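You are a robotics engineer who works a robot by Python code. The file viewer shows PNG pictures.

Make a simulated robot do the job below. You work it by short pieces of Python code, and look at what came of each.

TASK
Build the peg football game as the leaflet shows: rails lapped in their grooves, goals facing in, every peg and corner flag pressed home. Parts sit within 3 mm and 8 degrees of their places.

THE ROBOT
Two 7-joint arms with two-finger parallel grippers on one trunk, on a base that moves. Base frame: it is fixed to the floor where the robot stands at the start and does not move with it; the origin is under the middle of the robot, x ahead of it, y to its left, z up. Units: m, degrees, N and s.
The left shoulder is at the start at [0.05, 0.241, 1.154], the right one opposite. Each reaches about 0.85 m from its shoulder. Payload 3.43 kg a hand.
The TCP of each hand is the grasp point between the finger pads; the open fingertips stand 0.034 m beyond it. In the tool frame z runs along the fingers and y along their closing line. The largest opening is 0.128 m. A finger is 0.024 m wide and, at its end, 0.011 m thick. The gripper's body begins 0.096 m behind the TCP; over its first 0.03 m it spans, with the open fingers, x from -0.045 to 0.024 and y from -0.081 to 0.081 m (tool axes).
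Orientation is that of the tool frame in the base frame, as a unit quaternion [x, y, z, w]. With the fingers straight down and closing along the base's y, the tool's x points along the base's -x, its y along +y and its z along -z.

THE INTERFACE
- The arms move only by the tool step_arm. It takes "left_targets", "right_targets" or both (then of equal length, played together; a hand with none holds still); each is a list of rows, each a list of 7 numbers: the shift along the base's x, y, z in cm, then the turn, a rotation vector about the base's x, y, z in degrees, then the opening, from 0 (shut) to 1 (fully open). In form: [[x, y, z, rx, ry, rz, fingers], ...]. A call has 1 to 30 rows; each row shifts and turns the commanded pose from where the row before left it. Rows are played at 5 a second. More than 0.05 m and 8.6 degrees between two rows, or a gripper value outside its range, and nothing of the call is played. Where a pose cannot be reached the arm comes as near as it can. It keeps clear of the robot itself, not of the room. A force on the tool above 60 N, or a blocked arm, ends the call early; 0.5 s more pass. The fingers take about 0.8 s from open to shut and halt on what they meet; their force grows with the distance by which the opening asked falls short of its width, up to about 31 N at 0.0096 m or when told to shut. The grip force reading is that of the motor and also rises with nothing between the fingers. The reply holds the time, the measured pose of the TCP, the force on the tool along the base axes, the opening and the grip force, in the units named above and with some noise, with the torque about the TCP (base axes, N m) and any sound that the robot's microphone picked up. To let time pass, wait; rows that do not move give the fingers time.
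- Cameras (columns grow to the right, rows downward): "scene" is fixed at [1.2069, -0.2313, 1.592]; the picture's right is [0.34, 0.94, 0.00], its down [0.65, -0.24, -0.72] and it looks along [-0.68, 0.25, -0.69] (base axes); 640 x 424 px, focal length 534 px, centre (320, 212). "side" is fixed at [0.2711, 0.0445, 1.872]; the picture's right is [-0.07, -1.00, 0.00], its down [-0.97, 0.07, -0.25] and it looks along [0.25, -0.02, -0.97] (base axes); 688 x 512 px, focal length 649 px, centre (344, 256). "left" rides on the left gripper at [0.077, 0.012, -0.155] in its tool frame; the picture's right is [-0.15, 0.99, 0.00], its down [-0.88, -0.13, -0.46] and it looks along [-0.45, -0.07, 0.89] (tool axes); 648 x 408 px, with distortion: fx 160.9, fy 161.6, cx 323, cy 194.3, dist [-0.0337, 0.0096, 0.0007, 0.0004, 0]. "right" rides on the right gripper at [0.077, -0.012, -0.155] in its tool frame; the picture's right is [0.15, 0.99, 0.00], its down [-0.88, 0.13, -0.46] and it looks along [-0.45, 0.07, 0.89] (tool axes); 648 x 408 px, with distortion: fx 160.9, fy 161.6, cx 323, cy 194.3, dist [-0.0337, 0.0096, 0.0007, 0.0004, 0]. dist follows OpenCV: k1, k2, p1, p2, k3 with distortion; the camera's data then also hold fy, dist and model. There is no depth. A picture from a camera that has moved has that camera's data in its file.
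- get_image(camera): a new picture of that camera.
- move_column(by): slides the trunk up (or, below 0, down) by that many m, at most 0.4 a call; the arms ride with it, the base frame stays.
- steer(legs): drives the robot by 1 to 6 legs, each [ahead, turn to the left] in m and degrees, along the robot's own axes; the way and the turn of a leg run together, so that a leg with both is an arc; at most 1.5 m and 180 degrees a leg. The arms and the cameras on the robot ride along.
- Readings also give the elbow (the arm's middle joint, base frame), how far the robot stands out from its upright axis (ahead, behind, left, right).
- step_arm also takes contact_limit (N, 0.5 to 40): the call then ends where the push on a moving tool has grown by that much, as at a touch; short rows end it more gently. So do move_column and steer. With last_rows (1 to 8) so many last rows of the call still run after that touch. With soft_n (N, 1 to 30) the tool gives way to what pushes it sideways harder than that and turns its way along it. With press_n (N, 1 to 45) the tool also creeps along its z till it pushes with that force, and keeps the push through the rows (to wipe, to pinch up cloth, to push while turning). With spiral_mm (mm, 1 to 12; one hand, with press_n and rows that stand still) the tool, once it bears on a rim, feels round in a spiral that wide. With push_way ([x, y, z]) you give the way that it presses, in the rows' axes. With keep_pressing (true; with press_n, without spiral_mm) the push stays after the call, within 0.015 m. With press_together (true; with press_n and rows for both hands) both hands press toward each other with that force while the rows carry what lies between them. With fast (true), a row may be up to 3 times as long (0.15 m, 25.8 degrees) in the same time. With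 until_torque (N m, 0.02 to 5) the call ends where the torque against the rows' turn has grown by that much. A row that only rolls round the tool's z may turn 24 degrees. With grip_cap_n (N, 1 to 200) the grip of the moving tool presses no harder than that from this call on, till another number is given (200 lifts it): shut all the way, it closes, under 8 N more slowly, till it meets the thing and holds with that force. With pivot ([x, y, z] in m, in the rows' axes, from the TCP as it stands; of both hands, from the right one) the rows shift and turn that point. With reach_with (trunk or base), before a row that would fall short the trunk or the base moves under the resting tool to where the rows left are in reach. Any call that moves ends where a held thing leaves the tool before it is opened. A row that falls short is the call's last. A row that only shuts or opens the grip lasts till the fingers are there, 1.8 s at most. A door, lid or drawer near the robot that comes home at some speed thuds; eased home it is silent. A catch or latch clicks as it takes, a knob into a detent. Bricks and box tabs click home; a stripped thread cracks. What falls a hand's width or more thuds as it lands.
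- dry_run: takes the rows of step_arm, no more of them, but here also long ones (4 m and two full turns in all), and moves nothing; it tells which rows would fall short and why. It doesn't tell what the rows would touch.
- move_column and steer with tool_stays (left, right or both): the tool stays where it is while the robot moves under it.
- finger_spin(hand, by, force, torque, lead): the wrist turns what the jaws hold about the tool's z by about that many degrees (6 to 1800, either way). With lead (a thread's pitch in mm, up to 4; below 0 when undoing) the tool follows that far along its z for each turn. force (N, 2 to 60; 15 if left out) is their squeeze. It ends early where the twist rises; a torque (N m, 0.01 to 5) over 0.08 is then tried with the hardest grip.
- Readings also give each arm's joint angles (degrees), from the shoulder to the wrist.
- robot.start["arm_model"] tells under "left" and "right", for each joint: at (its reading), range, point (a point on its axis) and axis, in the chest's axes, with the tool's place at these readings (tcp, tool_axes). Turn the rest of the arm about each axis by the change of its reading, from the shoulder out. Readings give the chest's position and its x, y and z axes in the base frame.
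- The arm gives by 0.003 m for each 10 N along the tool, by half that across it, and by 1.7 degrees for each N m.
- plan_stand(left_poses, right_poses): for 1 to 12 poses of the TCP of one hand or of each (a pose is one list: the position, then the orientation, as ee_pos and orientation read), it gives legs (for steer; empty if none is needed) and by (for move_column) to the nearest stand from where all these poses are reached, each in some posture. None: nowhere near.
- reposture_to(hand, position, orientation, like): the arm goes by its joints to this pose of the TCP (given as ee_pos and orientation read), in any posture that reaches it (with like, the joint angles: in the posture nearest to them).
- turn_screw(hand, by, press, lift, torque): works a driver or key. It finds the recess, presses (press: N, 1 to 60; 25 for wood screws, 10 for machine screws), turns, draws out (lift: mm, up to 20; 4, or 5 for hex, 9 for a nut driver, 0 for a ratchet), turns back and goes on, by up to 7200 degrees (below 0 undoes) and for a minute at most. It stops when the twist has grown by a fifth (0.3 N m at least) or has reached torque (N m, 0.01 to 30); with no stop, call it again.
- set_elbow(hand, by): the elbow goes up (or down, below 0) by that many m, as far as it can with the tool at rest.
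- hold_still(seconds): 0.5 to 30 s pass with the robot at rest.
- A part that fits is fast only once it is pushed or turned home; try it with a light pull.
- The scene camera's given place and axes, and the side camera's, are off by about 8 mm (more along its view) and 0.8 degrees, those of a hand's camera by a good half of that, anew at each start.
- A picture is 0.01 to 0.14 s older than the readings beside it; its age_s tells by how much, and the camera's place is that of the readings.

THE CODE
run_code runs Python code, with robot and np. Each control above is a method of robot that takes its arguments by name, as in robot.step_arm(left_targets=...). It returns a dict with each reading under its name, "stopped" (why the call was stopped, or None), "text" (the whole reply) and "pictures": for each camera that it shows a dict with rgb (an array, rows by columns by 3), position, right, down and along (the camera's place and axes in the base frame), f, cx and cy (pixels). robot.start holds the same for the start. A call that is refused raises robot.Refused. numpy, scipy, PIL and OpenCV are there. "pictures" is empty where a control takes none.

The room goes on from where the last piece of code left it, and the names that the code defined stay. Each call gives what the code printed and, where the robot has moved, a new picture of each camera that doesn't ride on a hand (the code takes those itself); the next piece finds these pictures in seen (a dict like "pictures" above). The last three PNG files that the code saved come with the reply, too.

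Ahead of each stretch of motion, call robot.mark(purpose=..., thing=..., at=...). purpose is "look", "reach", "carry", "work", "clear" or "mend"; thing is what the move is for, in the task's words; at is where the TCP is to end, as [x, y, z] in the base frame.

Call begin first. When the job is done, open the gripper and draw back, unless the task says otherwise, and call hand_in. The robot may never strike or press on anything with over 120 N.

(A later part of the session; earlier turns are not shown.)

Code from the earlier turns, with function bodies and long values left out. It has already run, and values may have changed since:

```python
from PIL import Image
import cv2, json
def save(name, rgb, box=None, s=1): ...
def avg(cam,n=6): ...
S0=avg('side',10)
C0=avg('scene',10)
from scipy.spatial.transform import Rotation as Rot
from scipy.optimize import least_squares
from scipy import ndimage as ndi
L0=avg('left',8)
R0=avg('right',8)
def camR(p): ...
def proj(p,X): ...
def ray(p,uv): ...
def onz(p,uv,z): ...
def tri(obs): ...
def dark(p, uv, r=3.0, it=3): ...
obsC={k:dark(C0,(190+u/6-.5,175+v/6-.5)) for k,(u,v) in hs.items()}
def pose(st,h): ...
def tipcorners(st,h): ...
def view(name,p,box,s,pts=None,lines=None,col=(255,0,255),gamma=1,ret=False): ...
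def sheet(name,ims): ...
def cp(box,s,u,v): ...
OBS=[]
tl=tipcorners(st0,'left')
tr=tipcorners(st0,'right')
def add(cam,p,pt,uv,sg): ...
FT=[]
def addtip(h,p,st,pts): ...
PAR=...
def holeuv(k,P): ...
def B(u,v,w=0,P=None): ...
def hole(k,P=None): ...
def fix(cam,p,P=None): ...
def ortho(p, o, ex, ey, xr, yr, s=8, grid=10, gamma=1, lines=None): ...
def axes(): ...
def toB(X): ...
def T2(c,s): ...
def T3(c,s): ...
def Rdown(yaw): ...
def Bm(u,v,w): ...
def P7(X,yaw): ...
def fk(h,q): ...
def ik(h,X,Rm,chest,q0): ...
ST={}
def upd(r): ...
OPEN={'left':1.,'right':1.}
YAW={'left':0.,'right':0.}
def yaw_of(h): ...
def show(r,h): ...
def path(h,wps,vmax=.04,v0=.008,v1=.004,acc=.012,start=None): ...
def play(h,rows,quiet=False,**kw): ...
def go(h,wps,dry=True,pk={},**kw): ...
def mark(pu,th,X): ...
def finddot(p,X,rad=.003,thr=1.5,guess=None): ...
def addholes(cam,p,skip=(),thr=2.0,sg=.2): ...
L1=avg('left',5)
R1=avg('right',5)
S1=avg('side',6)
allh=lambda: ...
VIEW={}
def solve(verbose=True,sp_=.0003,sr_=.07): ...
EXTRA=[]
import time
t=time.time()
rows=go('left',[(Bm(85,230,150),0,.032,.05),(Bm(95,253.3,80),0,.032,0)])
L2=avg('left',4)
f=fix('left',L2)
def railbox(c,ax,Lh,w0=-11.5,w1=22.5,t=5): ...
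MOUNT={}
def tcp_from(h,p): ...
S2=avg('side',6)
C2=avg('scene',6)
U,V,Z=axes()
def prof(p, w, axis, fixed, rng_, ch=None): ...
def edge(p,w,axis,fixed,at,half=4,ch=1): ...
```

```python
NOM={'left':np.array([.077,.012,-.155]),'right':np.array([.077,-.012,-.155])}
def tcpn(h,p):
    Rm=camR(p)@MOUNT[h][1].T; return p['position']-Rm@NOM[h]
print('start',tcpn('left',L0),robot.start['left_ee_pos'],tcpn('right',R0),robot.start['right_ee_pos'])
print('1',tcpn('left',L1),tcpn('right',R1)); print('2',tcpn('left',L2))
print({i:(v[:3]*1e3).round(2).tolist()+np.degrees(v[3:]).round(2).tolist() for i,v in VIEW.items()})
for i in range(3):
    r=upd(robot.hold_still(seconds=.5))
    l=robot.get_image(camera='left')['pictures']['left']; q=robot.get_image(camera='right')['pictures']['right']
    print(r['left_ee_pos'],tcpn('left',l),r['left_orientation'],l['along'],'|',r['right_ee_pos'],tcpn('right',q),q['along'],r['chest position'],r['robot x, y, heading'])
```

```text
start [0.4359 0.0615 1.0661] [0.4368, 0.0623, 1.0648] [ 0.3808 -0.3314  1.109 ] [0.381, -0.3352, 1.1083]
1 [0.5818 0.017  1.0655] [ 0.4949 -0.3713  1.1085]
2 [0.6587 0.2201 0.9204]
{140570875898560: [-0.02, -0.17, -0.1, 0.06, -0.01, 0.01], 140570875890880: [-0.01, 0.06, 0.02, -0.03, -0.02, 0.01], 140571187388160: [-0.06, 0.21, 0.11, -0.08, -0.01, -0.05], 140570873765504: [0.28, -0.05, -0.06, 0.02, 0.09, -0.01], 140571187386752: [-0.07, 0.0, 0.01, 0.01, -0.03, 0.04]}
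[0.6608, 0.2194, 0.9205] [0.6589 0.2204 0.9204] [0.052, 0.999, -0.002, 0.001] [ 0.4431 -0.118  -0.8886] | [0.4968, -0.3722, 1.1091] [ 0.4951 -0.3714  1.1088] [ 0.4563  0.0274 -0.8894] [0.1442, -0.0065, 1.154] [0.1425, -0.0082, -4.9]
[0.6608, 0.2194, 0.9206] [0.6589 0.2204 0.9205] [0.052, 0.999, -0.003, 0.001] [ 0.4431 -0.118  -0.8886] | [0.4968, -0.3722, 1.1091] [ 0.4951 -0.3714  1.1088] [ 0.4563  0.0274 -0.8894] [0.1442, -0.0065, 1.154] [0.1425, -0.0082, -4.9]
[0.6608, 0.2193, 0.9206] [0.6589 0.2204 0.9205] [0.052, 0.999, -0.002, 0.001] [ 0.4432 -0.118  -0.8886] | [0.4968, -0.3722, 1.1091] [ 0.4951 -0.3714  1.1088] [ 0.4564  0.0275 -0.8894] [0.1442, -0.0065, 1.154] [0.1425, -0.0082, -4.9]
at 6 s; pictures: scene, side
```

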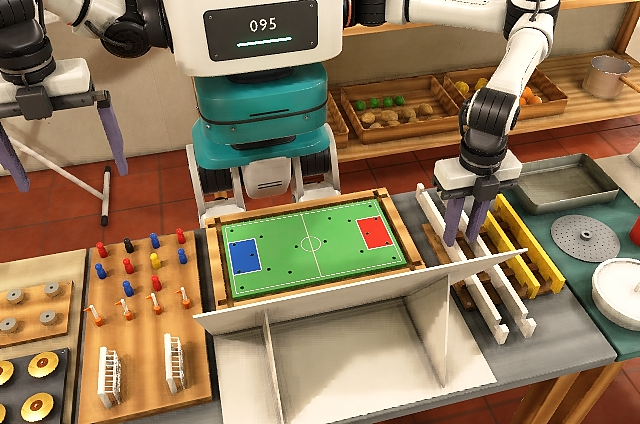

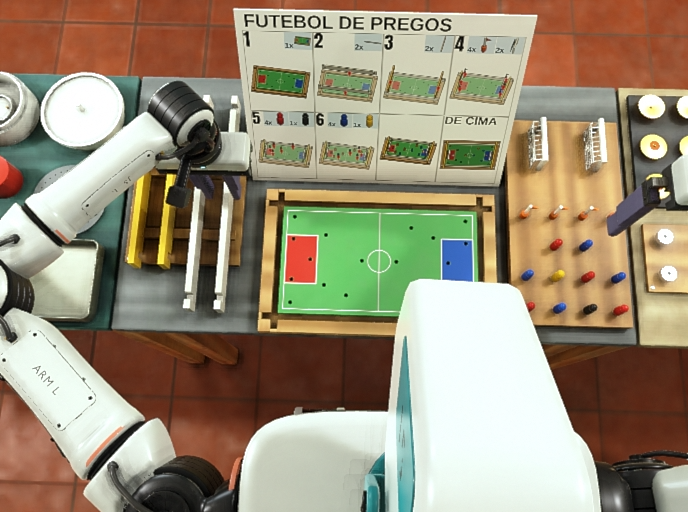

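```python
MR=[]  # samples of the mount rotation, mirrored to the left hand
My=np.diag([1,-1,1.]); Mx=np.diag([-1,1,1.])
def addmr(h,quat,p):
    M=Rot.from_quat(quat).as_matrix().T@camR(p)
    MR.append(M if h=='left' else My@M@Mx)
    m=Rot.from_matrix(np.array(MR)).mean().as_matrix()
    MOUNT['left']=(NOM['left'],m); MOUNT['right']=(NOM['right'],My@m@Mx)
addmr('left',robot.start['left_orientation'],L0);addmr('right',robot.start['right_orientation'],R0)
addmr('left',[0.043,0.999,0.001,0.0],L1);addmr('right',[0.043,0.999,-0.001,0.0],R1);addmr('left',[0.052,0.999,-0.0023,0.001],L2)
print(MOUNT['left'][1]); print(np.degrees([Rot.from_matrix(MOUNT['left'][1].T@m).as_rotvec() for m in MR]).round(2))
def truest(h,p,o):
    pp,Rm=tcp_from(h,p); return {h+'_ee_pos':pp,h+'_orientation':Rot.from_matrix(Rm).as_quat(),h+'_opening':o}
tl2=tipcorners(truest('left',L0,.1278),'left'); tr2=tipcorners(truest('right',R0,.128),'right')
for i,o in enumerate(OBS):
    if not isinstance(o[2],str):
        for old,new in((tl,tl2),(tr,tr2)):
            for k in old:
                if old[k] is o[2]: OBS[i]=(o[0],o[1],new[k],o[3],o[4])
FT[:]=[(h,p,tcp_from(h,p),o,sy,sx,uv) for h,p,_,o,sy,sx,uv in FT]
sd=solve(); U,V,Z=axes()
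PIC={}
def sync(h,n=1):
    p=avg(h,n); PIC[h]=p
    if 'q_'+h in ST: addmr(h,ST.pop('q_'+h),p)
    pp,Rm=tcp_from(h,p); ST[h+'_ee_pos']=pp; ST[h+'_orientation']=Rot.from_matrix(Rm).as_quat(); return p
def upd(r,hands=('left','right')):
    for k,v in r.items():
        if k not in('pictures','text'): ST[k]=v
    for h in hands: ST['q_'+h]=r[h+'_orientation']; sync(h)
    return r
def show(r,h):
    p,Rm=pose(ST,h); yb=np.degrees(PAR['byaw']); U,V,Z=axes(); F=np.array(r[h+'_wrist_force'])
    print(h,'t',r['time_s'],'B',toB(p).round(1),'(read',toB(r[h+'_ee_pos']).round(1),') yaw',round(yaw_of(h)-yb,2),'tilt',np.degrees([Rm[:,2]@U,Rm[:,2]@V]).round(2),'F',np.array([F@U,F@V,F[2]]).round(1),'T',r[h+'_wrist_torque'],'open',r[h+'_opening'],'grip',r[h+'_finger_force'],'stop',r['stopped'])
    for l in r['text'].split('\n'):
        if not any(l.startswith(k) for k in('time_s','left_','right_','trunk','robot x','stands','chest','left joints','right joints')): print('   >',l)
def play(h,rows,quiet=False,**kw):
    for i in range(0,len(rows),30):
        ch=rows[i:i+30]; r=upd(robot.step_arm(**{h+'_targets':ch},**kw),(h,)); OPEN[h]=ch[-1][6]
        if not r['stopped']: YAW[h]+=sum(c[5] for c in ch)
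        if r['stopped']: break
    if not quiet or r['stopped']: show(r,h)
    else: yaw_of(h)
    return r
sync('left');sync('right'); print(toB(ST['left_ee_pos']))
for nm,p in(('side',fix('side',S2)),('scene',fix('scene',C2))):
    for v in(253.3,301.3):
        print(nm,v,[edge(p,22.5,'u',(v-1,v+3),a) for a in(-90,-75,-65,255,265,280)])
for nm,p in(('side',fix('side',S0)),('scene',fix('scene',C0)),('left',fix('left',L2))):
    for v in(349.3,397.3): print(nm,v,[edge(p,22.5,'u',(v-1,v+3),a) for a in(-20,210)])
    print('   mids',[[round(np.mean([edge(p,22.5,'v',f_,a,ch=2 if v<310 else 1) for a in(v-5,v+5)]),1) for f_ in((0,30),(190,208))] for v in (253.3,301.3,349.3,397.3)])
f=fix('left',L2); print([edge(f,22.5,'u',(252,256),a) for a in(-75,-65)])
tp=np.array(list(tipcorners(truest('left',L2,.032),'left').values()))
view('a.png',f,(285,155,365,215),16,tp,gamma=.7)
```

```text
[[-0.1475 -0.8805 -0.4504]
 [ 0.9891 -0.1309 -0.068 ]
 [ 0.0009 -0.4555  0.8902]]
[[ 0.1   0.03 -0.01]
 [ 0.09 -0.05  0.06]
 [-0.08 -0.    0.05]
 [-0.1  -0.01 -0.12]
 [-0.02  0.04  0.02]]
cost 53 389 {'bx': (0.5374, 0.0004), 'by': (-0.0201, 0.0003), 'bz': (0.8436, 0.0006), 'byaw': (-0.1063, 0.0012)} {'a': 71.7, 'b': 140.4, 'g': 34.2, 'h': 140.5, 'k': 111.5, 'd1': 41.8, 'd2': 87.7, 'm': 27.8, 'f1': 57.7, 'f2': 51.8, 'tw': -0.3, 'tz': -0.0, 'to': 0.8}
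scene [-10.  -10.   17.2] [-0.32 -0.11  0.25]
side [-2.9 -2.8 12.6] [ 0.6  -0.42  0.31]
left [ 0.7 -1.3  3.4] [-0.02 -0.38 -0.27]
right [-2.2 -0.7 -1.9] [ 0.   -0.11 -0.01]
[]
[ 95.0466 252.107   76.771 ]
side 253.3 [-90.48, -75.74, -64.55, 252.74, 262.74, 277.97]
side 301.3 [-90.13, -75.66, -64.31, 251.78, 266.18, 277.84]
scene 253.3 [-89.68, -73.2, -63.68, 254.29, 264.34, 280.03]
scene 301.3 [-88.47, -73.29, -63.01, 254.56, 264.63, 279.78]
side 349.3 [-21.17, 208.23]
side 397.3 [-20.54, 208.28]
   mids [[251.7, 251.9], [299.4, 299.4], [347.3, 347.2], [395.0, 395.1]]
scene 349.3 [-20.42, 209.93]
scene 397.3 [-19.2, 209.75]
   mids [[251.4, 251.7], [299.1, 299.5], [347.0, 347.3], [394.8, 395.1]]
left 349.3 [-19.97, 208.3]
left 397.3 [-20.3, 208.7]
   mids [[253.2, 253.4], [300.4, 301.2], [348.3, 348.7], [396.0, 396.4]]
[-75.41, -62.99]
at 6 s; pictures: a.png
```

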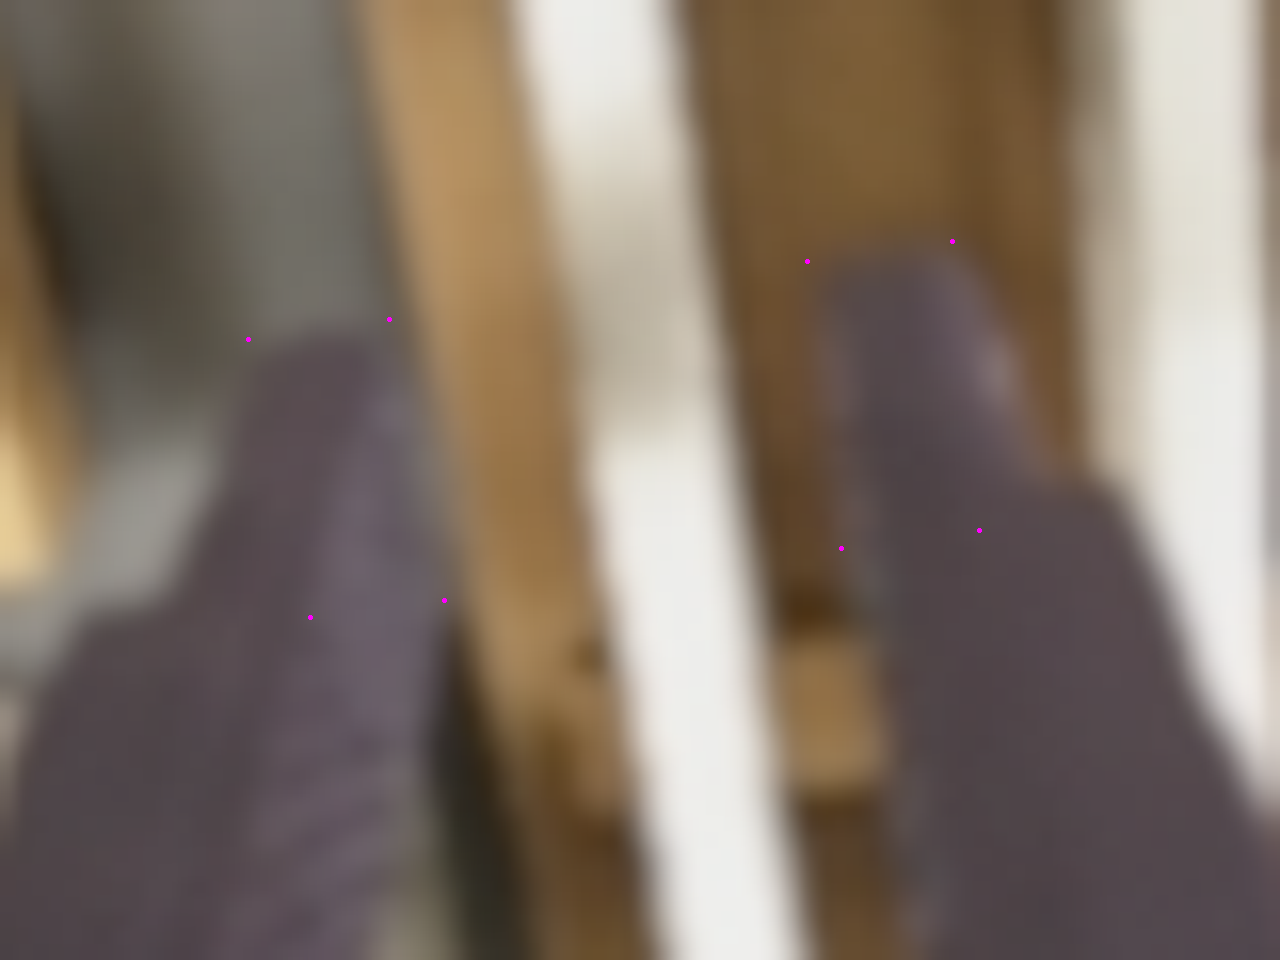

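```python
for p,rd in((L0,robot.start['left_ee_pos']),(R0,robot.start['right_ee_pos']),(L1,[0.584,0.0174,1.0648]),(R1,[0.4965,-0.3722,1.109]),(L2,[0.6608,0.2194,0.9205])): p['read']=np.array(rd)
for h in('left','right'):
    for i in range(3): PAR['o'+h+str(i)]=0.
TIPOBS=[]
for i,o in enumerate(OBS):
    if not isinstance(o[2],str):
        for h,p,new,op in(('left',L0,tl2,.1278),('right',R0,tr2,.128)):
            for k in new:
                if new[k] is o[2]: TIPOBS.append((o[0],o[1],h,p,np.array([k[1]*.012,k[0]*(op/2+(.011 if k[2]=='o' else 0)),.034]),o[3],o[4]))
OBS[:]=[o for o in OBS if isinstance(o[2],str)]
DIM=dict(a=.072,k=.112,d1=.042,d2=.088,m=.028,f1=.058,f2=.052)
EXTRA[:]=[lambda P:np.array([(P[k]-v)/.00015 for k,v in DIM.items()])]
def rv(v): return cv2.Rodrigues(np.asarray(v,float))[0]
def tcpE(h,p,e):
    if 'R0' not in p: p['R0']=camR(p)
    Rm=p['R0']@MOUNT[h][1].T; return p['position']-Rm@NOM[h]+Rm@e[:3],Rm@rv(e[3:])
def camT(h,p,T,P=None):
    P=P or PAR; d=np.array([P[h+str(i)] for i in range(6)]); Rc=T[1]@MOUNT[h][1]; q=dict(p); q['position']=T[0]+T[1]@NOM[h]+Rc@d[:3]; q['R']=Rc@rv(d[3:]); return q
def viewprior(h,p,e,P,T):
    return np.r_[(e[:3]-[P['o'+h+str(i)] for i in range(3)])/.0007,e[3:]/np.radians(.08),(T[0]-p['read'])/.0008]
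def solve(verbose=True):
    keys=list(PAR); views={}
    for o in OBS: views.setdefault(id(o[1]),[o[0],o[1],[]])[2].append(o)
    hv=[i for i,v in views.items() if v[0] in('left','right')]
    for i in hv: VIEW.setdefault(i,np.zeros(6))
    for v in views.values(): v.append(np.array([o[3] for o in v[2]])); v.append(np.array([o[4] for o in v[2]])[:,None]); v[1]['R0']=v[1].get('R0',camR(v[1]))
    n=len(keys); I=(np.zeros(3),np.eye(3))
    def fx(c,p,P):
        d=np.array([P[c+str(i)] for i in range(6)]); q=dict(p); q['position']=np.asarray(p['position'])+p['R0']@d[:3]; q['R']=p['R0']@rv(d[3:]); return q
    def res(x,det=False):
        P=dict(zip(keys,x[:n])); E=dict(zip(hv,x[n:].reshape(-1,6))); out=[]; D=[]; H={k:hole(k,P) for k in obsC}; TT={}; FC={}
        for i,(c,p,os_,uv,sg) in views.items():
            X=np.array([(H[o[2]] if o[2] in H else [P[o[2]+a] for a in 'xyz']) for o in os_])
            if i in E: TT[i]=tcpE(c,p,E[i]); q=camT(c,p,TT[i],P); out.append(viewprior(c,p,E[i],P,TT[i]))
            else: q=FC[c]=FC.get(c) or fx(c,p,P)
            e=proj(q,X)-uv; out.append((e/sg).ravel())
            if det: D+=[(c,i,o[2],ee) for o,ee in zip(os_,e)]
        for c,p,h,hp,loc,uv,sg in TIPOBS:
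            T=TT[id(hp)]; out.append((proj(FC[c],T[0]+T[1]@loc)[0]-uv)/sg)
        CI={h:camT(h,p,I,P) for h,p in(('left',L0),('right',R0))}
        for h,p,_,o,sy,sx,uv in FT:
            e=proj(CI[h],np.array([sx*(.012+P['tw']),sy*(o/2+P['to']),.034+P['tz']]))[0]-uv; out.append(e/.4); D.append((h,id(p),'own',e))
        out.append([P['tw']/.0007,P['to']/.001,P['tz']/.001]+[P['o'+h+str(i)]/.002 for h in('left','right') for i in range(3)])
        for c,sp,sr in(('scene',.007,.7),('side',.007,.7),('left',.004,.45),('right',.004,.45)):
            out.append([P[c+'0']/sp,P[c+'1']/sp,P[c+'2']/sp/1.5]+[P[c+str(i)]/np.radians(sr) for i in(3,4,5)])
        for f in 'HF':
            hz=np.array([P[k] for k in keys if k[0]==f and k[-1]=='z']); out.append((hz-hz.mean())/.0003)
        for fn in EXTRA: out.append(fn(P))
        return D if det else np.concatenate(out)
    s=least_squares(res,np.r_[[PAR[k] for k in keys],np.concatenate([VIEW[i] for i in hv])],x_scale=.01,loss='soft_l1',f_scale=2,max_nfev=15); PAR.update(dict(zip(keys,s.x[:n]))); VIEW.update(dict(zip(hv,s.x[n:].reshape(-1,6))))
    sd=dict(zip(keys,np.sqrt(np.diag(np.linalg.pinv(s.jac.T@s.jac)))))
    if verbose:
        print('cost',round(s.cost),len(s.fun),{k:(round(PAR[k],4),round(sd[k],4)) for k in keys[:4]},{k:round(PAR[k]*1e3,1) for k in keys[4:17]})
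        for c in('scene','side','left','right'): print(c,(np.array([PAR[c+str(i)] for i in range(3)])*1e3).round(1),np.degrees([PAR[c+str(i)] for i in(3,4,5)]).round(2))
        print([(c,n_,e.round(1)) for c,i,n_,e in res(s.x,True) if np.abs(e).max()>.8])
        for i in hv[-6:]: c,p=views[i][:2]; print(c,(VIEW[i][:3]*1e3).round(1),np.degrees(VIEW[i][3:]).round(2),'true-read',((tcpE(c,p,VIEW[i])[0]-p['read'])*1e3).round(1))
    return sd
sd=solve(); U,V,Z=axes()
_fix=fix
def fix(cam,p,P=None):
    if cam in('scene','side'): return _fix(cam,p,P)
    e=VIEW.get(id(p),p.get('E')); return camT(cam,p,tcpE(cam,p,e))
for nm,p in(('side',fix('side',S2)),('scene',fix('scene',C2))):
    for v in(253.3,301.3):
        print(nm,v,[edge(p,22.5,'u',(v-1,v+3),a) for a in(-90,-75,-65,255,265,280)])
for nm,p in(('side',fix('side',S0)),('scene',fix('scene',C0)),('left',fix('left',L2))):
    for v in(349.3,397.3): print(nm,v,[edge(p,22.5,'u',(v-1,v+3),a) for a in(-20,210)])
    print('   mids',[[round(np.mean([edge(p,22.5,'v',f_,a,ch=2 if v<310 else 1) for a in(v-5,v+5)]),1) for f_ in((0,30),(190,208))] for v in (253.3,301.3,349.3,397.3)])
f=fix('left',L2); print([edge(f,22.5,'u',(252,256),a) for a in(-75,-65)]); print(toB(tcpE('left',L2,VIEW[id(L2)])[0]))
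s_=fix('side',S2); print('groove',[edge(s_,0,'u',(60,140),a) for a in(-100,-90,90,100)],[edge(s_,0,'v',(-60,60),a) for a in(160,170)],[edge(s_,0,'v',(93,97),a) for a in(-185,185)],[edge(s_,0,'u',(163,167),a) for a in(-115,115)])
```

```text
cost 47 417 {'bx': (0.5393, 0.0006), 'by': (-0.0208, 0.0004), 'bz': (0.8425, 0.0007), 'byaw': (-0.1058, 0.0015)} {'a': 72.0, 'b': 141.1, 'g': 34.3, 'h': 141.1, 'k': 112.0, 'd1': 42.0, 'd2': 88.0, 'm': 27.9, 'f1': 58.0, 'f2': 52.0, 'tw': -0.3, 'tz': -0.2, 'to': 0.9}
scene [-8.9 -7.5 11.6] [-0.29 -0.17  0.24]
side [-3.5 -4.6  9.3] [ 0.59 -0.36  0.28]
left [ 1.2 -1.2  2.9] [-0.05 -0.49 -0.32]
right [-2.5 -0.9 -2.2] [-0.07 -0.05 -0.04]
[]
left [-1.4  0.5  0.7] [ 0.02 -0.01  0.02] true-read [ 0.3 -0.3  0.4]
right [-1.4 -3.2  0. ] [-0.01 -0.05  0.03] true-read [0.9 0.8 0.5]
left [-2.4  0.2  0.6] [ 0.01 -0.02 -0.05] true-read [ 0.  -0.2 -0.1]
right [-1.  -1.3 -0.3] [ 0.    0.04 -0.04] true-read [-1.  -0.3 -0.3]
left [-1.6 -0.3  0.2] [-0.01  0.03  0.06] true-read [-0.7  0.4 -0.4]
side 253.3 [-90.8, -76.12, -64.54, 254.05, 263.63, 279.23]
side 301.3 [-90.5, -75.99, -64.9, 252.16, 266.18, 279.08]
scene 253.3 [-90.26, -73.49, -63.42, 255.35, 265.67, 281.61]
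scene 301.3 [-89.37, -74.23, -65.32, 255.63, 265.87, 282.41]
side 349.3 [-21.08, 209.2]
side 397.3 [-20.64, 209.2]
   mids [[252.9, 253.0], [300.8, 300.7], [348.8, 348.7], [396.5, 396.7]]
scene 349.3 [-19.46, 210.94]
scene 397.3 [-19.18, 212.04]
   mids [[252.6, 252.9], [300.6, 300.9], [348.6, 349.0], [396.6, 396.9]]
left 349.3 [-20.5, 209.07]
left 397.3 [-20.77, 209.34]
   mids [[253.5, 253.4], [301.0, 301.0], [349.2, 349.3], [397.2, 397.2]]
[-76.61, -64.08]
[ 94.6632 252.0167  77.5911]
groove [-100.55, -89.75, 89.9, 100.26] [160.04, 169.96] [-185.35, 185.06] [-115.5, 114.8]
at 6 s; pictures: none, as the robot has not moved
```

```python
FILLED=set()
def locate(h,n=3,keep=False,quiet=False):
    p=avg(h,n); p['read']=np.array(ST['read_'+h]); PIC[h]=p
    e=np.r_[[PAR['o'+h+str(i)] for i in range(3)],0,0,0]; ob={}
    for it in range(3):
        ks=list(ob); X=np.array([hole(k) for k in ks]); uv=np.array([ob[k] for k in ks])
        def f(e):
            T=tcpE(h,p,e); r=viewprior(h,p,e,PAR,T)
            return np.r_[r,((proj(camT(h,p,T),X)-uv)/.2).ravel()] if ks else r
        s=least_squares(f,e,x_scale=1e-3,loss='soft_l1',f_scale=2); e=s.x
        if it<2:
            q=camT(h,p,tcpE(h,p,e)); ob={k:finddot(q,hole(k),thr=2.5 if it==0 else 1.) for k in obsC if k not in FILLED}; ob={k:v for k,v in ob.items() if v is not None}
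    p['E']=e; T=tcpE(h,p,e); ST[h+'_ee_pos']=T[0]; ST[h+'_orientation']=Rot.from_matrix(T[1]).as_quat(); p['ob']=ob
    if keep and len(ob)>=4:
        for k,v in ob.items(): add(h,p,k,v,.2 if k[0]!='g' else .4)
        VIEW[id(p)]=e
    p['nh']=len(ob); p['rms']=float(np.sqrt(np.mean((s.fun[9:]*.2)**2))) if ks else 0
    return p
def upd(r,hands=('left','right'),keep=False):
    for k,v in r.items():
        if k not in('pictures','text') and not(k.endswith('_ee_pos') or k.endswith('_orientation')): ST[k]=v
    for h in hands: ST['read_'+h]=r[h+'_ee_pos']; p=locate(h,keep=keep); addmr(h,r[h+'_orientation'],p)
    return r
_show=show
def show(r,h): _show(r,h); print('      holes',PIC[h]['nh'],'rms',round(PIC[h]['rms'],2))
def play(h,rows,quiet=False,keep=False,**kw):
    for i in range(0,len(rows),30):
        ch=rows[i:i+30]; r=robot.step_arm(**{h+'_targets':ch},**kw); OPEN[h]=ch[-1][6]
        if not r['stopped']: YAW[h]+=sum(c[5] for c in ch)
        if r['stopped']: break
    upd(r,(h,),keep)
    if not quiet or r['stopped']: show(r,h)
    else: yaw_of(h)
    return r
def grip(h,o=0.,**kw): return play(h,[[0,0,0,0,0,0,o/.128]],**kw)
ST['read_left']=[0.6608,0.2194,0.9205]; ST['read_right']=[0.4968,-0.3722,1.1091]
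locate('left');locate('right'); print(toB(ST['left_ee_pos']),PIC['left']['nh'])
mark('reach','first long white rail',Bm(94.4,253,39.5))
r=play('left',go('left',[(Bm(94.4,253,39.5),0,None,0)],dry=False),keep=True)
```

```text
[ 94.7605 252.4379  77.6567] 16
left t 6.5 B [ 94.5 253.1  40.9] (read [ 93.3 254.1  40.8] ) yaw 0.1 tilt [0.17 0.33] F [ 0.2 -0.4  0.1] T [-0.01, 0.01, 0.01] open 0.032 grip 0.1 stop None
      holes 14 rms 0.12
at 7 s; pictures: scene, side
```

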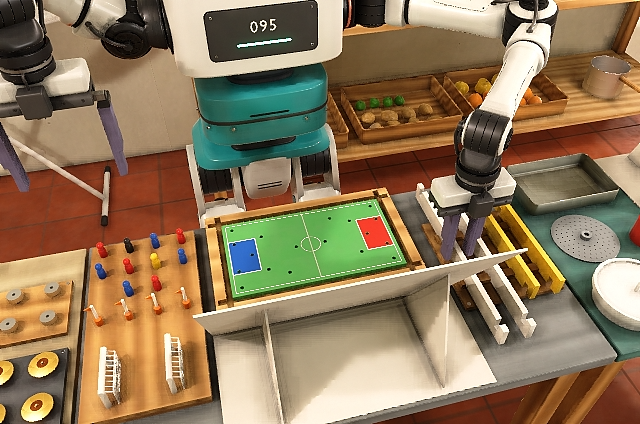

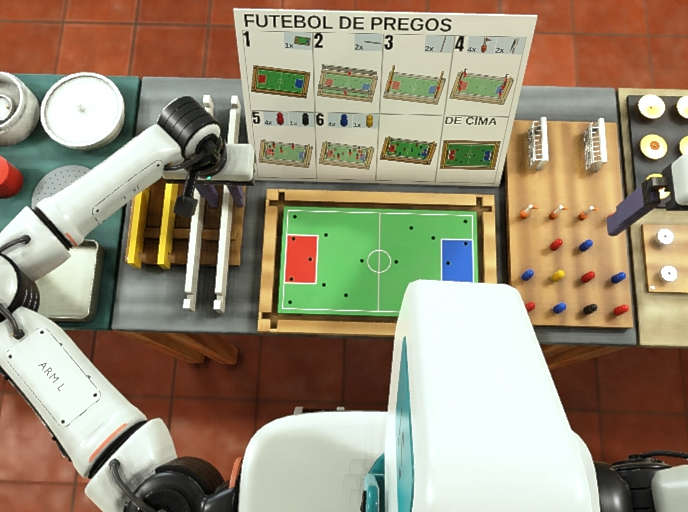

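```python
def leafclear(Q,Lh,dz):
    m=1e9; yb=np.degrees(PAR['byaw'])
    for q in Q:
        c=toB(q[:3]); th=np.radians(q[3]-yb)
        for s_ in np.linspace(-Lh,Lh,40):
            u,v,w=c[0]+s_*np.cos(th),c[1]+s_*np.sin(th),c[2]+dz
            du=(143+.577*(w+20)-u)*.866; dv=max(v-218,-203-v); m=min(m,np.hypot(max(du,0),max(dv,0)))
    return round(m,1)
r=grip('left'); G1=toB(ST['left_ee_pos']); Lg=PIC['left']
wps=[(Bm(94.4,253,100),0,None,.03),(Bm(75,190,100),40,None,.06),(Bm(95,15,95),90,None,.03),(Bm(95,0,64),90,None,0)]
rows,Q=path('left',wps); print(len(rows),'clear',leafclear(Q,185,-53)); print(np.c_[[toB(q[:3]) for q in Q],Q[:,3]].round())
print(robot.dry_run(left_targets=rows)['text'])
view('a.png',fix('left',Lg),(180,0,460,240),5,allh(),[railbox((94.4,v),'u',Lh)[0] for v,Lh in((253,185),(301,185),(349,115),(397,115))])
```

```text
left t 7.5 B [ 94.4 253.3  40.5] (read [ 93.1 254.3  40.5] ) yaw 0.05 tilt [0.06 0.07] F [ 0.1 -0.8  0.5] T [0.01, -0.02, 0.02] open 0.0094 grip 31.8 stop None
      holes 14 rms 0.12
16 clear 32.2
[[ 94. 253.  54.  -6.]
 [ 94. 253.  78.  -6.]
 [ 91. 241.  96.   1.]
 [ 87. 229. 100.   9.]
 [ 83. 217. 100.  17.]
 [ 81. 202. 100.  25.]
 [ 79. 185. 100.  32.]
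 [ 79. 165.  99.  40.]
 [ 81. 141.  99.  48.]
 [ 84. 114.  98.  56.]
 [ 87.  87.  97.  63.]
 [ 90.  60.  96.  71.]
 [ 93.  32.  94.  79.]
 [ 95.  13.  83.  83.]
 [ 95.   3.  71.  84.]
 [ 95.   0.  64.  84.]]
every row is in reach
at 8 s; pictures: scene, side, a.png
```

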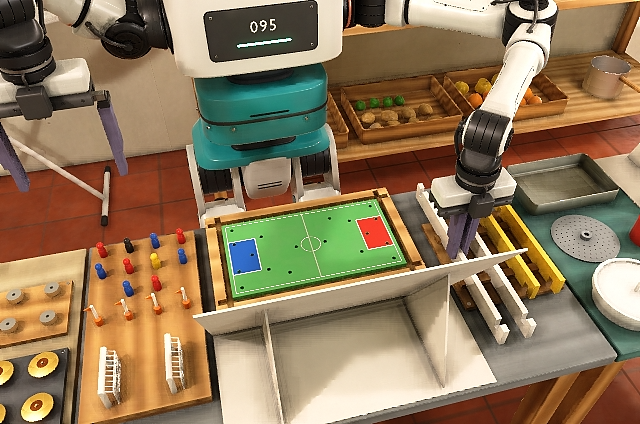

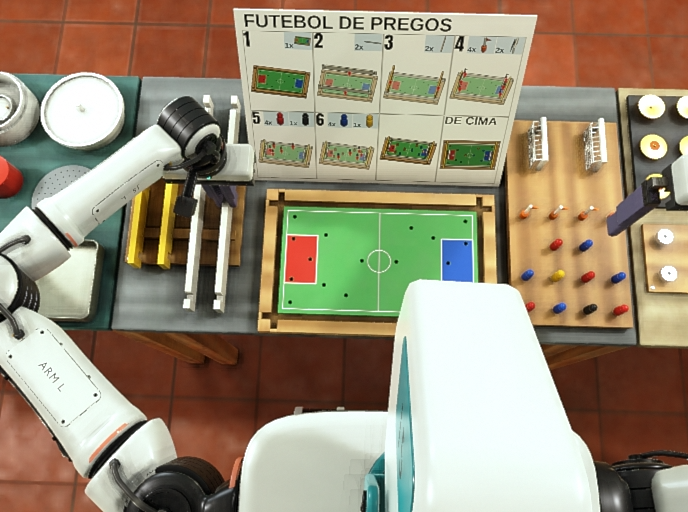

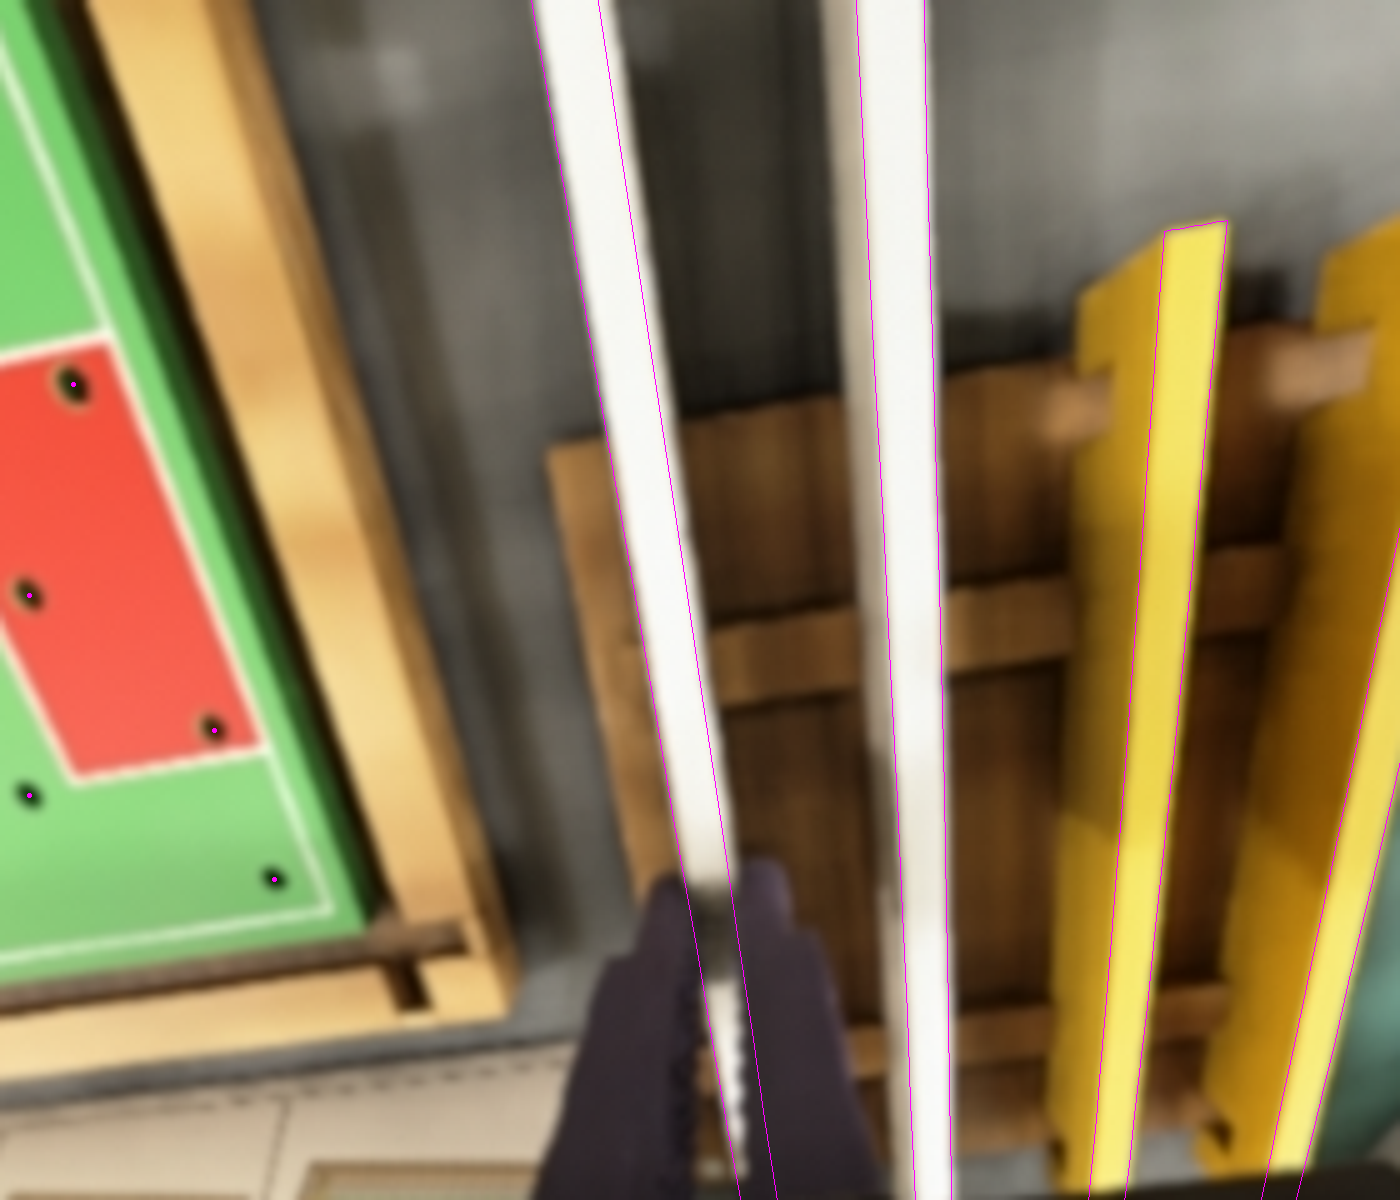

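```python
mark('carry','first long white rail',Bm(95,0,42))
r=play('left',rows,keep=True)
S3=avg('side',5);C3=avg('scene',5); c=toB(ST['left_ee_pos']); top=c[2]-G1[2]+22.3
print('top',top)
s_=fix('side',S3); c_=fix('scene',C3); l_=fix('left',PIC['left'])
for nm,p in(('side',s_),('scene',c_),('left',l_)):
    print(nm,'ends',[edge(p,top,'v',(94,97),a,ch=2) for a in(-185,-170.5,-159.5,159.5,170.5,185)],'sides',[[edge(p,top,'u',f_,a,ch=2) for a in(90,100)] for f_ in((-150,-110),(-70,-40),(110,150))])
o=Image.new('RGB',(1600,2*325)); 
for i,p in enumerate((s_,c_)): o.paste(ortho(p,B(0,0,top*1e-3),-V,U,(-200,200),(55,135),s=4),(0,325*i))
o.save('b.png')
view('a.png',l_,(120,0,520,260),4,allh(),[railbox((95,0),'v',185,0,top)[0],railbox((95,0),'v',185,0,top)[1]])
```

```text
left t 11.1 B [95.  -0.1 63.3] (read [93.9 -0.2 64.3] ) yaw 89.69 tilt [ 0.04 -0.18] F [-0.1 -0.3 -0.1] T [0.0, 0.0, 0.02] open 0.0094 grip 31.0 stop None
      holes 13 rms 0.12
top 45.04672397847078
side ends [-185.9, -172.78, -160.14, 159.38, 170.01, 184.72] sides [[88.57, 98.68], [88.95, 99.7], [90.35, 100.64]]
scene ends [-186.43, -170.03, -159.78, 158.3, 169.82, 184.57] sides [[88.32, 98.41], [89.11, 99.18], [91.01, 101.22]]
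code18:19: RuntimeWarning: invalid value encountered in scalar divide
  t,a=prof(p,w,axis,fixed,(at-half,at+half)); g=np.abs(np.gradient(ndi.gaussian_filter1d(a[:,ch],4))); g=np.clip(g-.4*g.max(),0,None); return round((g*t).sum()/g.sum(),2)
left ends [nan, nan, -156.06, 159.27, 171.68, 186.11] sides [[88.06, 98.82], [88.27, 99.3], [91.27, 98.04]]
at 11 s; pictures: scene, side, b.png, a.png
```

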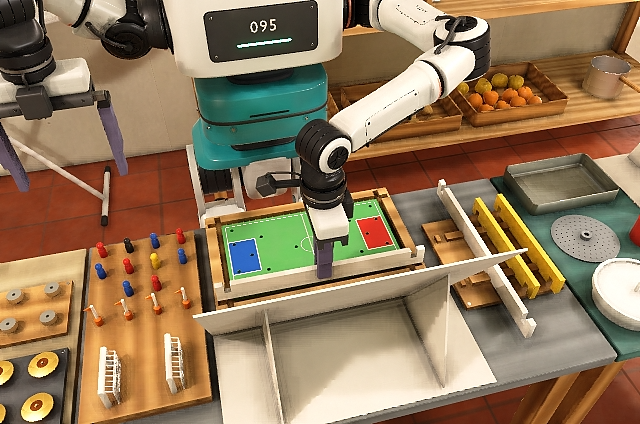

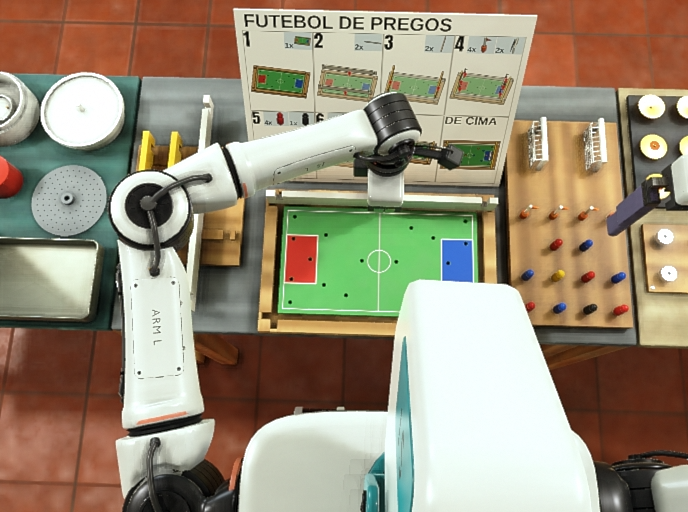

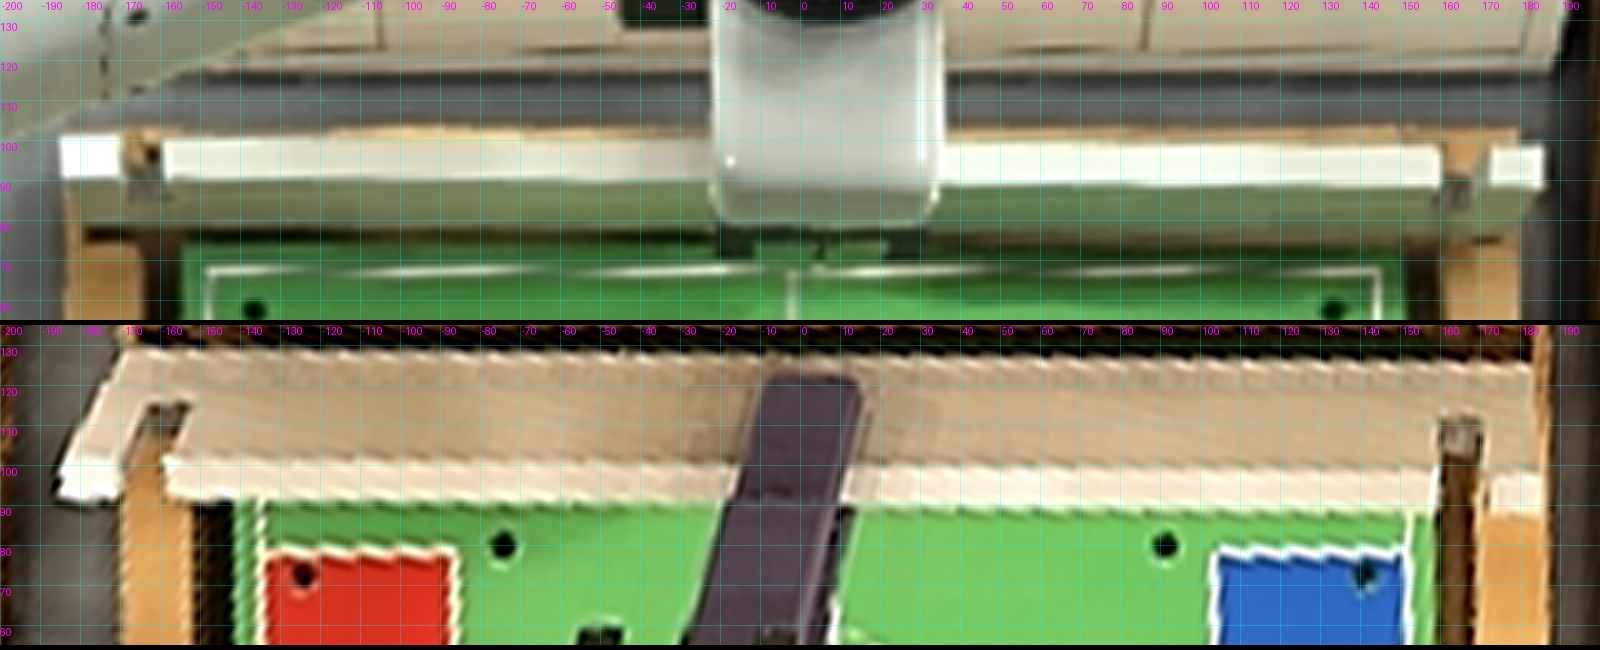

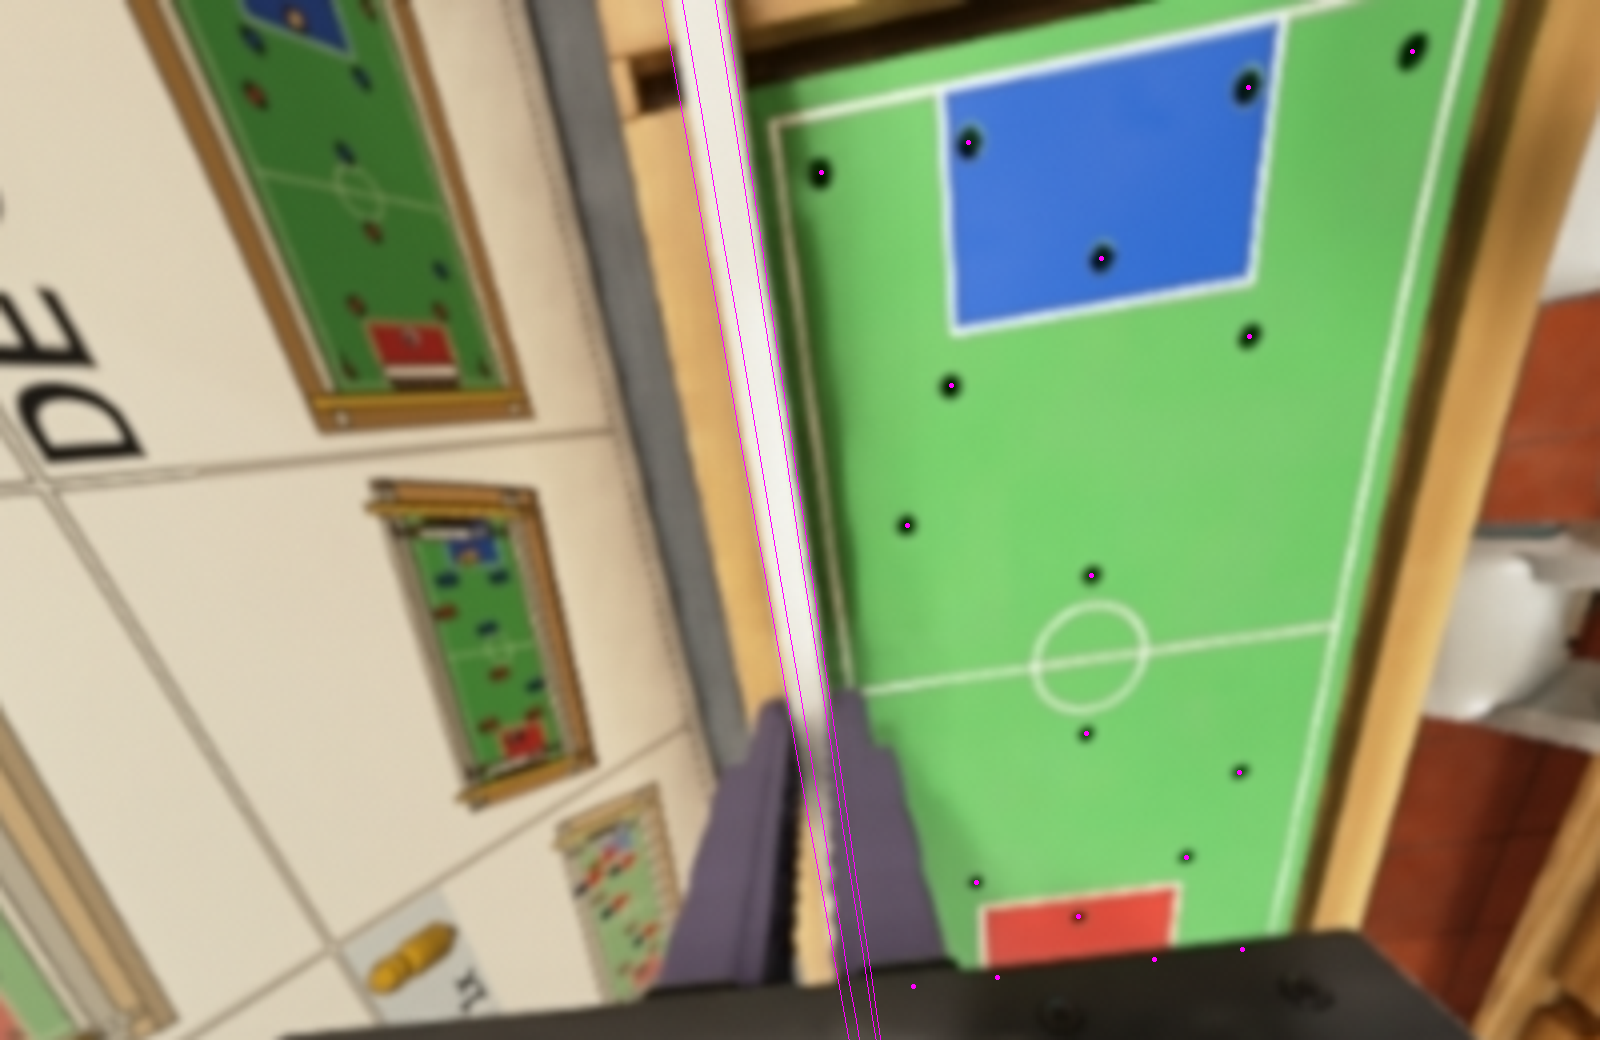

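```python
Lleaf=fix('left',PIC['left'])
def delta(h,du=0,dv=0,dw=0,dyaw=0,n=1,o=None,rot=(0,0)):
    U,V,Z=axes(); d=(du*U+dv*V+dw*Z)*.1/n; rr=(rot[0]*U+rot[1]*V+dyaw*Z)/n
    return [[*map(float,d),*map(float,rr),OPEN[h] if o is None else o/.128] for i in range(n)]
rows=delta('left',.35,.35,-5,.42)+delta('left',0,0,-3.5)
r=play('left',rows,keep=True)
def railcheck(ax,c,Lh,top,cams=('side','scene'),spans=None,ch=2):
    out={}
    for nm in cams:
        p=fix(nm,avg(nm,4)); oth='u' if ax=='v' else 'v'; cc=c[0] if ax=='v' else c[1]; c2=c[1] if ax=='v' else c[0]
        sp=spans or [(-.8*Lh,-.55*Lh),(-.5*Lh,-.25*Lh),(.25*Lh,.5*Lh),(.55*Lh,.8*Lh)]
        sd_=[[edge(p,top,oth,(c2+a,c2+b),cc+s_,ch=ch) for s_ in(-5,5)] for a,b in sp]
        print(nm,'ends',[edge(p,top,ax,(cc-1.5,cc+1.5),c2+a,ch=ch) for a in(-Lh,Lh)],'sides',sd_,'mid',np.mean(sd_,1).round(2))
        out[nm]=p
    return out
top=toB(ST['left_ee_pos'])[2]-G1[2]+22.3; print(top); _=railcheck('v',(95,0),185,top)
eL=(U*.5+Z*.866); 
ortho(Lleaf,Bm(143,0,-20),-V,eL,(0,205),(10,110),s=8,grid=1000).save('a.png')
```

```text
left t 11.9 B [96.2  0.6 55. ] (read [95.5  0.9 56.6] ) yaw 90.07 tilt [ 0.04 -0.1 ] F [-0.2  0.5 -0.6] T [0.01, -0.03, 0.0] open 0.0094 grip 30.8 stop None
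      holes 13 rms 0.13
36.82137220099936
side ends [-185.19, 185.7] sides [[90.49, 100.72], [90.51, 100.72], [90.21, 100.33], [90.19, 100.38]] mid [95.6  95.62 95.27 95.28]
scene ends [-187.26, 185.75] sides [[89.94, 100.06], [90.03, 100.17], [90.47, 100.65], [90.63, 100.8]] mid [95.   95.1  95.56 95.72]
at 12 s; pictures: scene, side, a.png
```

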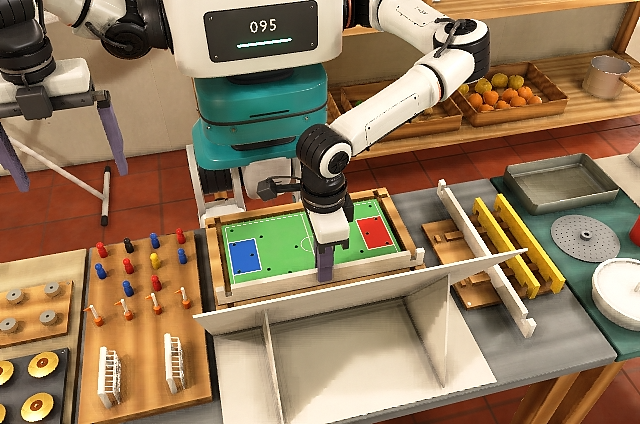

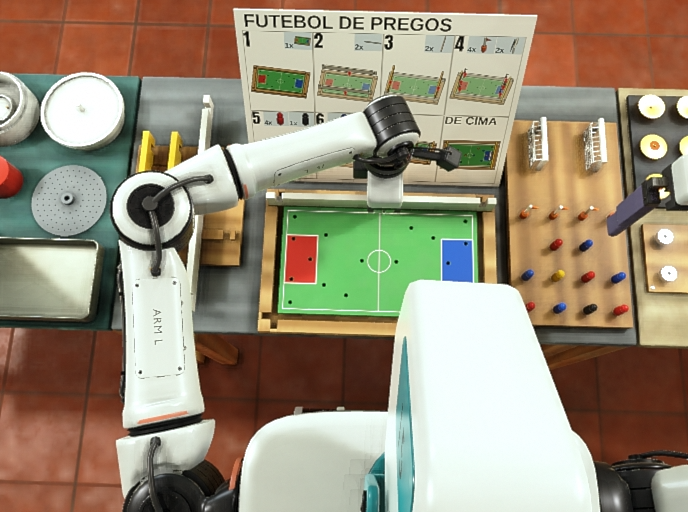

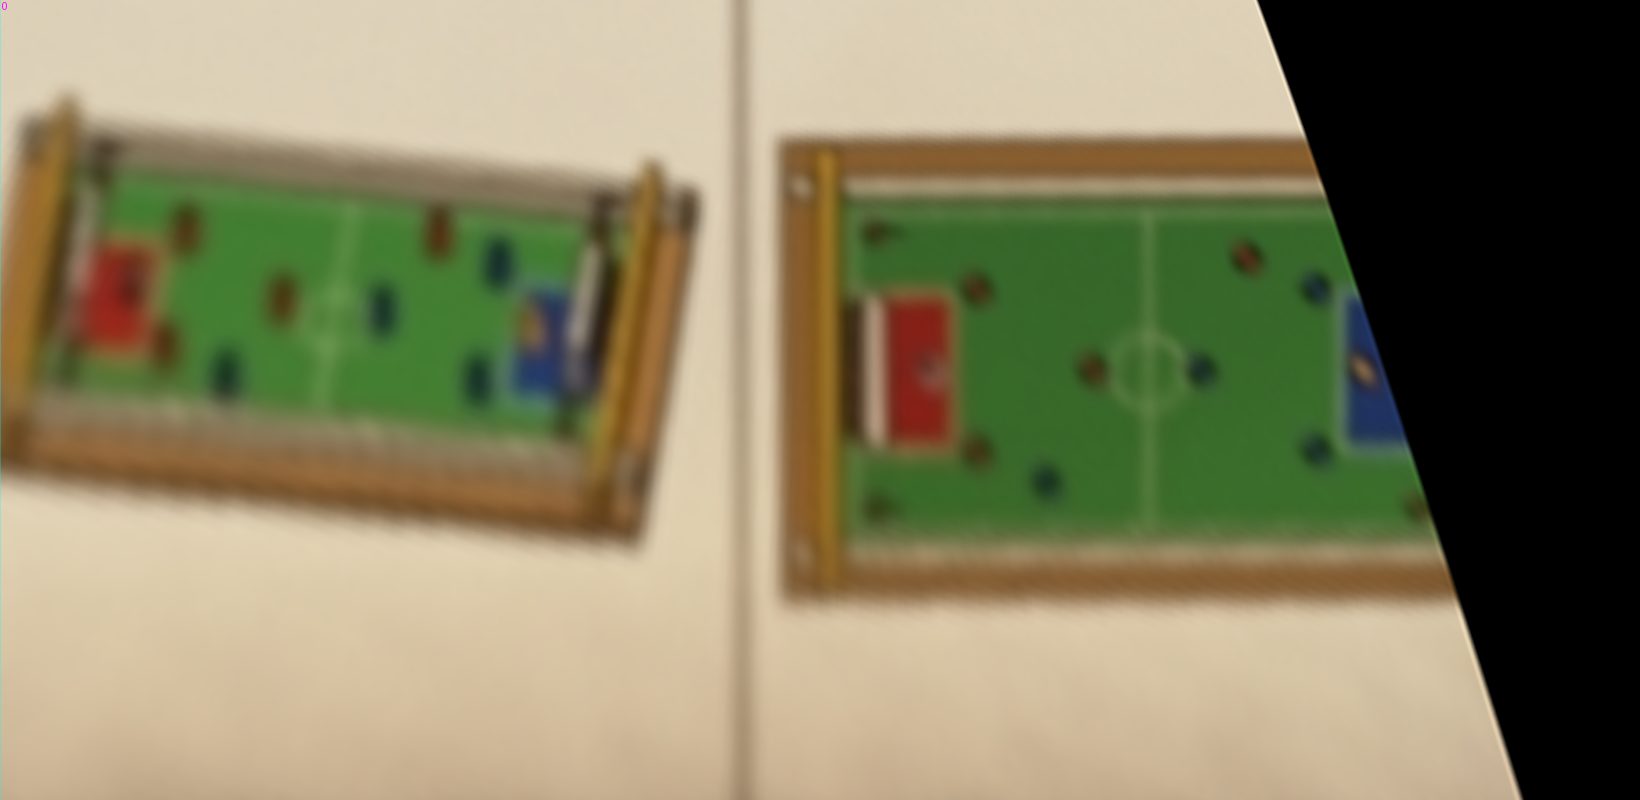

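```python
rows=delta('left',-.4,-.4,-1)+delta('left',0,0,-14,n=4)
r=play('left',rows,contact_limit=6)
print(toB(ST['left_ee_pos'])[2]-G1[2]+22.3)
```

```text
left t 13.4 B [95.9 -0.6 49.4] (read [95.4 -0.4 50.9] ) yaw 90.1 tilt [-0.05 -0.61] F [-0.9  0.   0.5] T [-0.26, 0.0, -0.03] open 0.0094 grip 31.0 stop stopped in row 5 (left hand): the force on the tool changed by as much as was asked; the commanded pose now lies on the row's line, as far along as the tool got
   > stopped in row 5 (left hand): the force on the tool changed by as much as was asked; the commanded pose now lies on the row's line, as far along as the tool got
      holes 12 rms 0.12
31.199923256268985
at 13 s; pictures: scene, side
```

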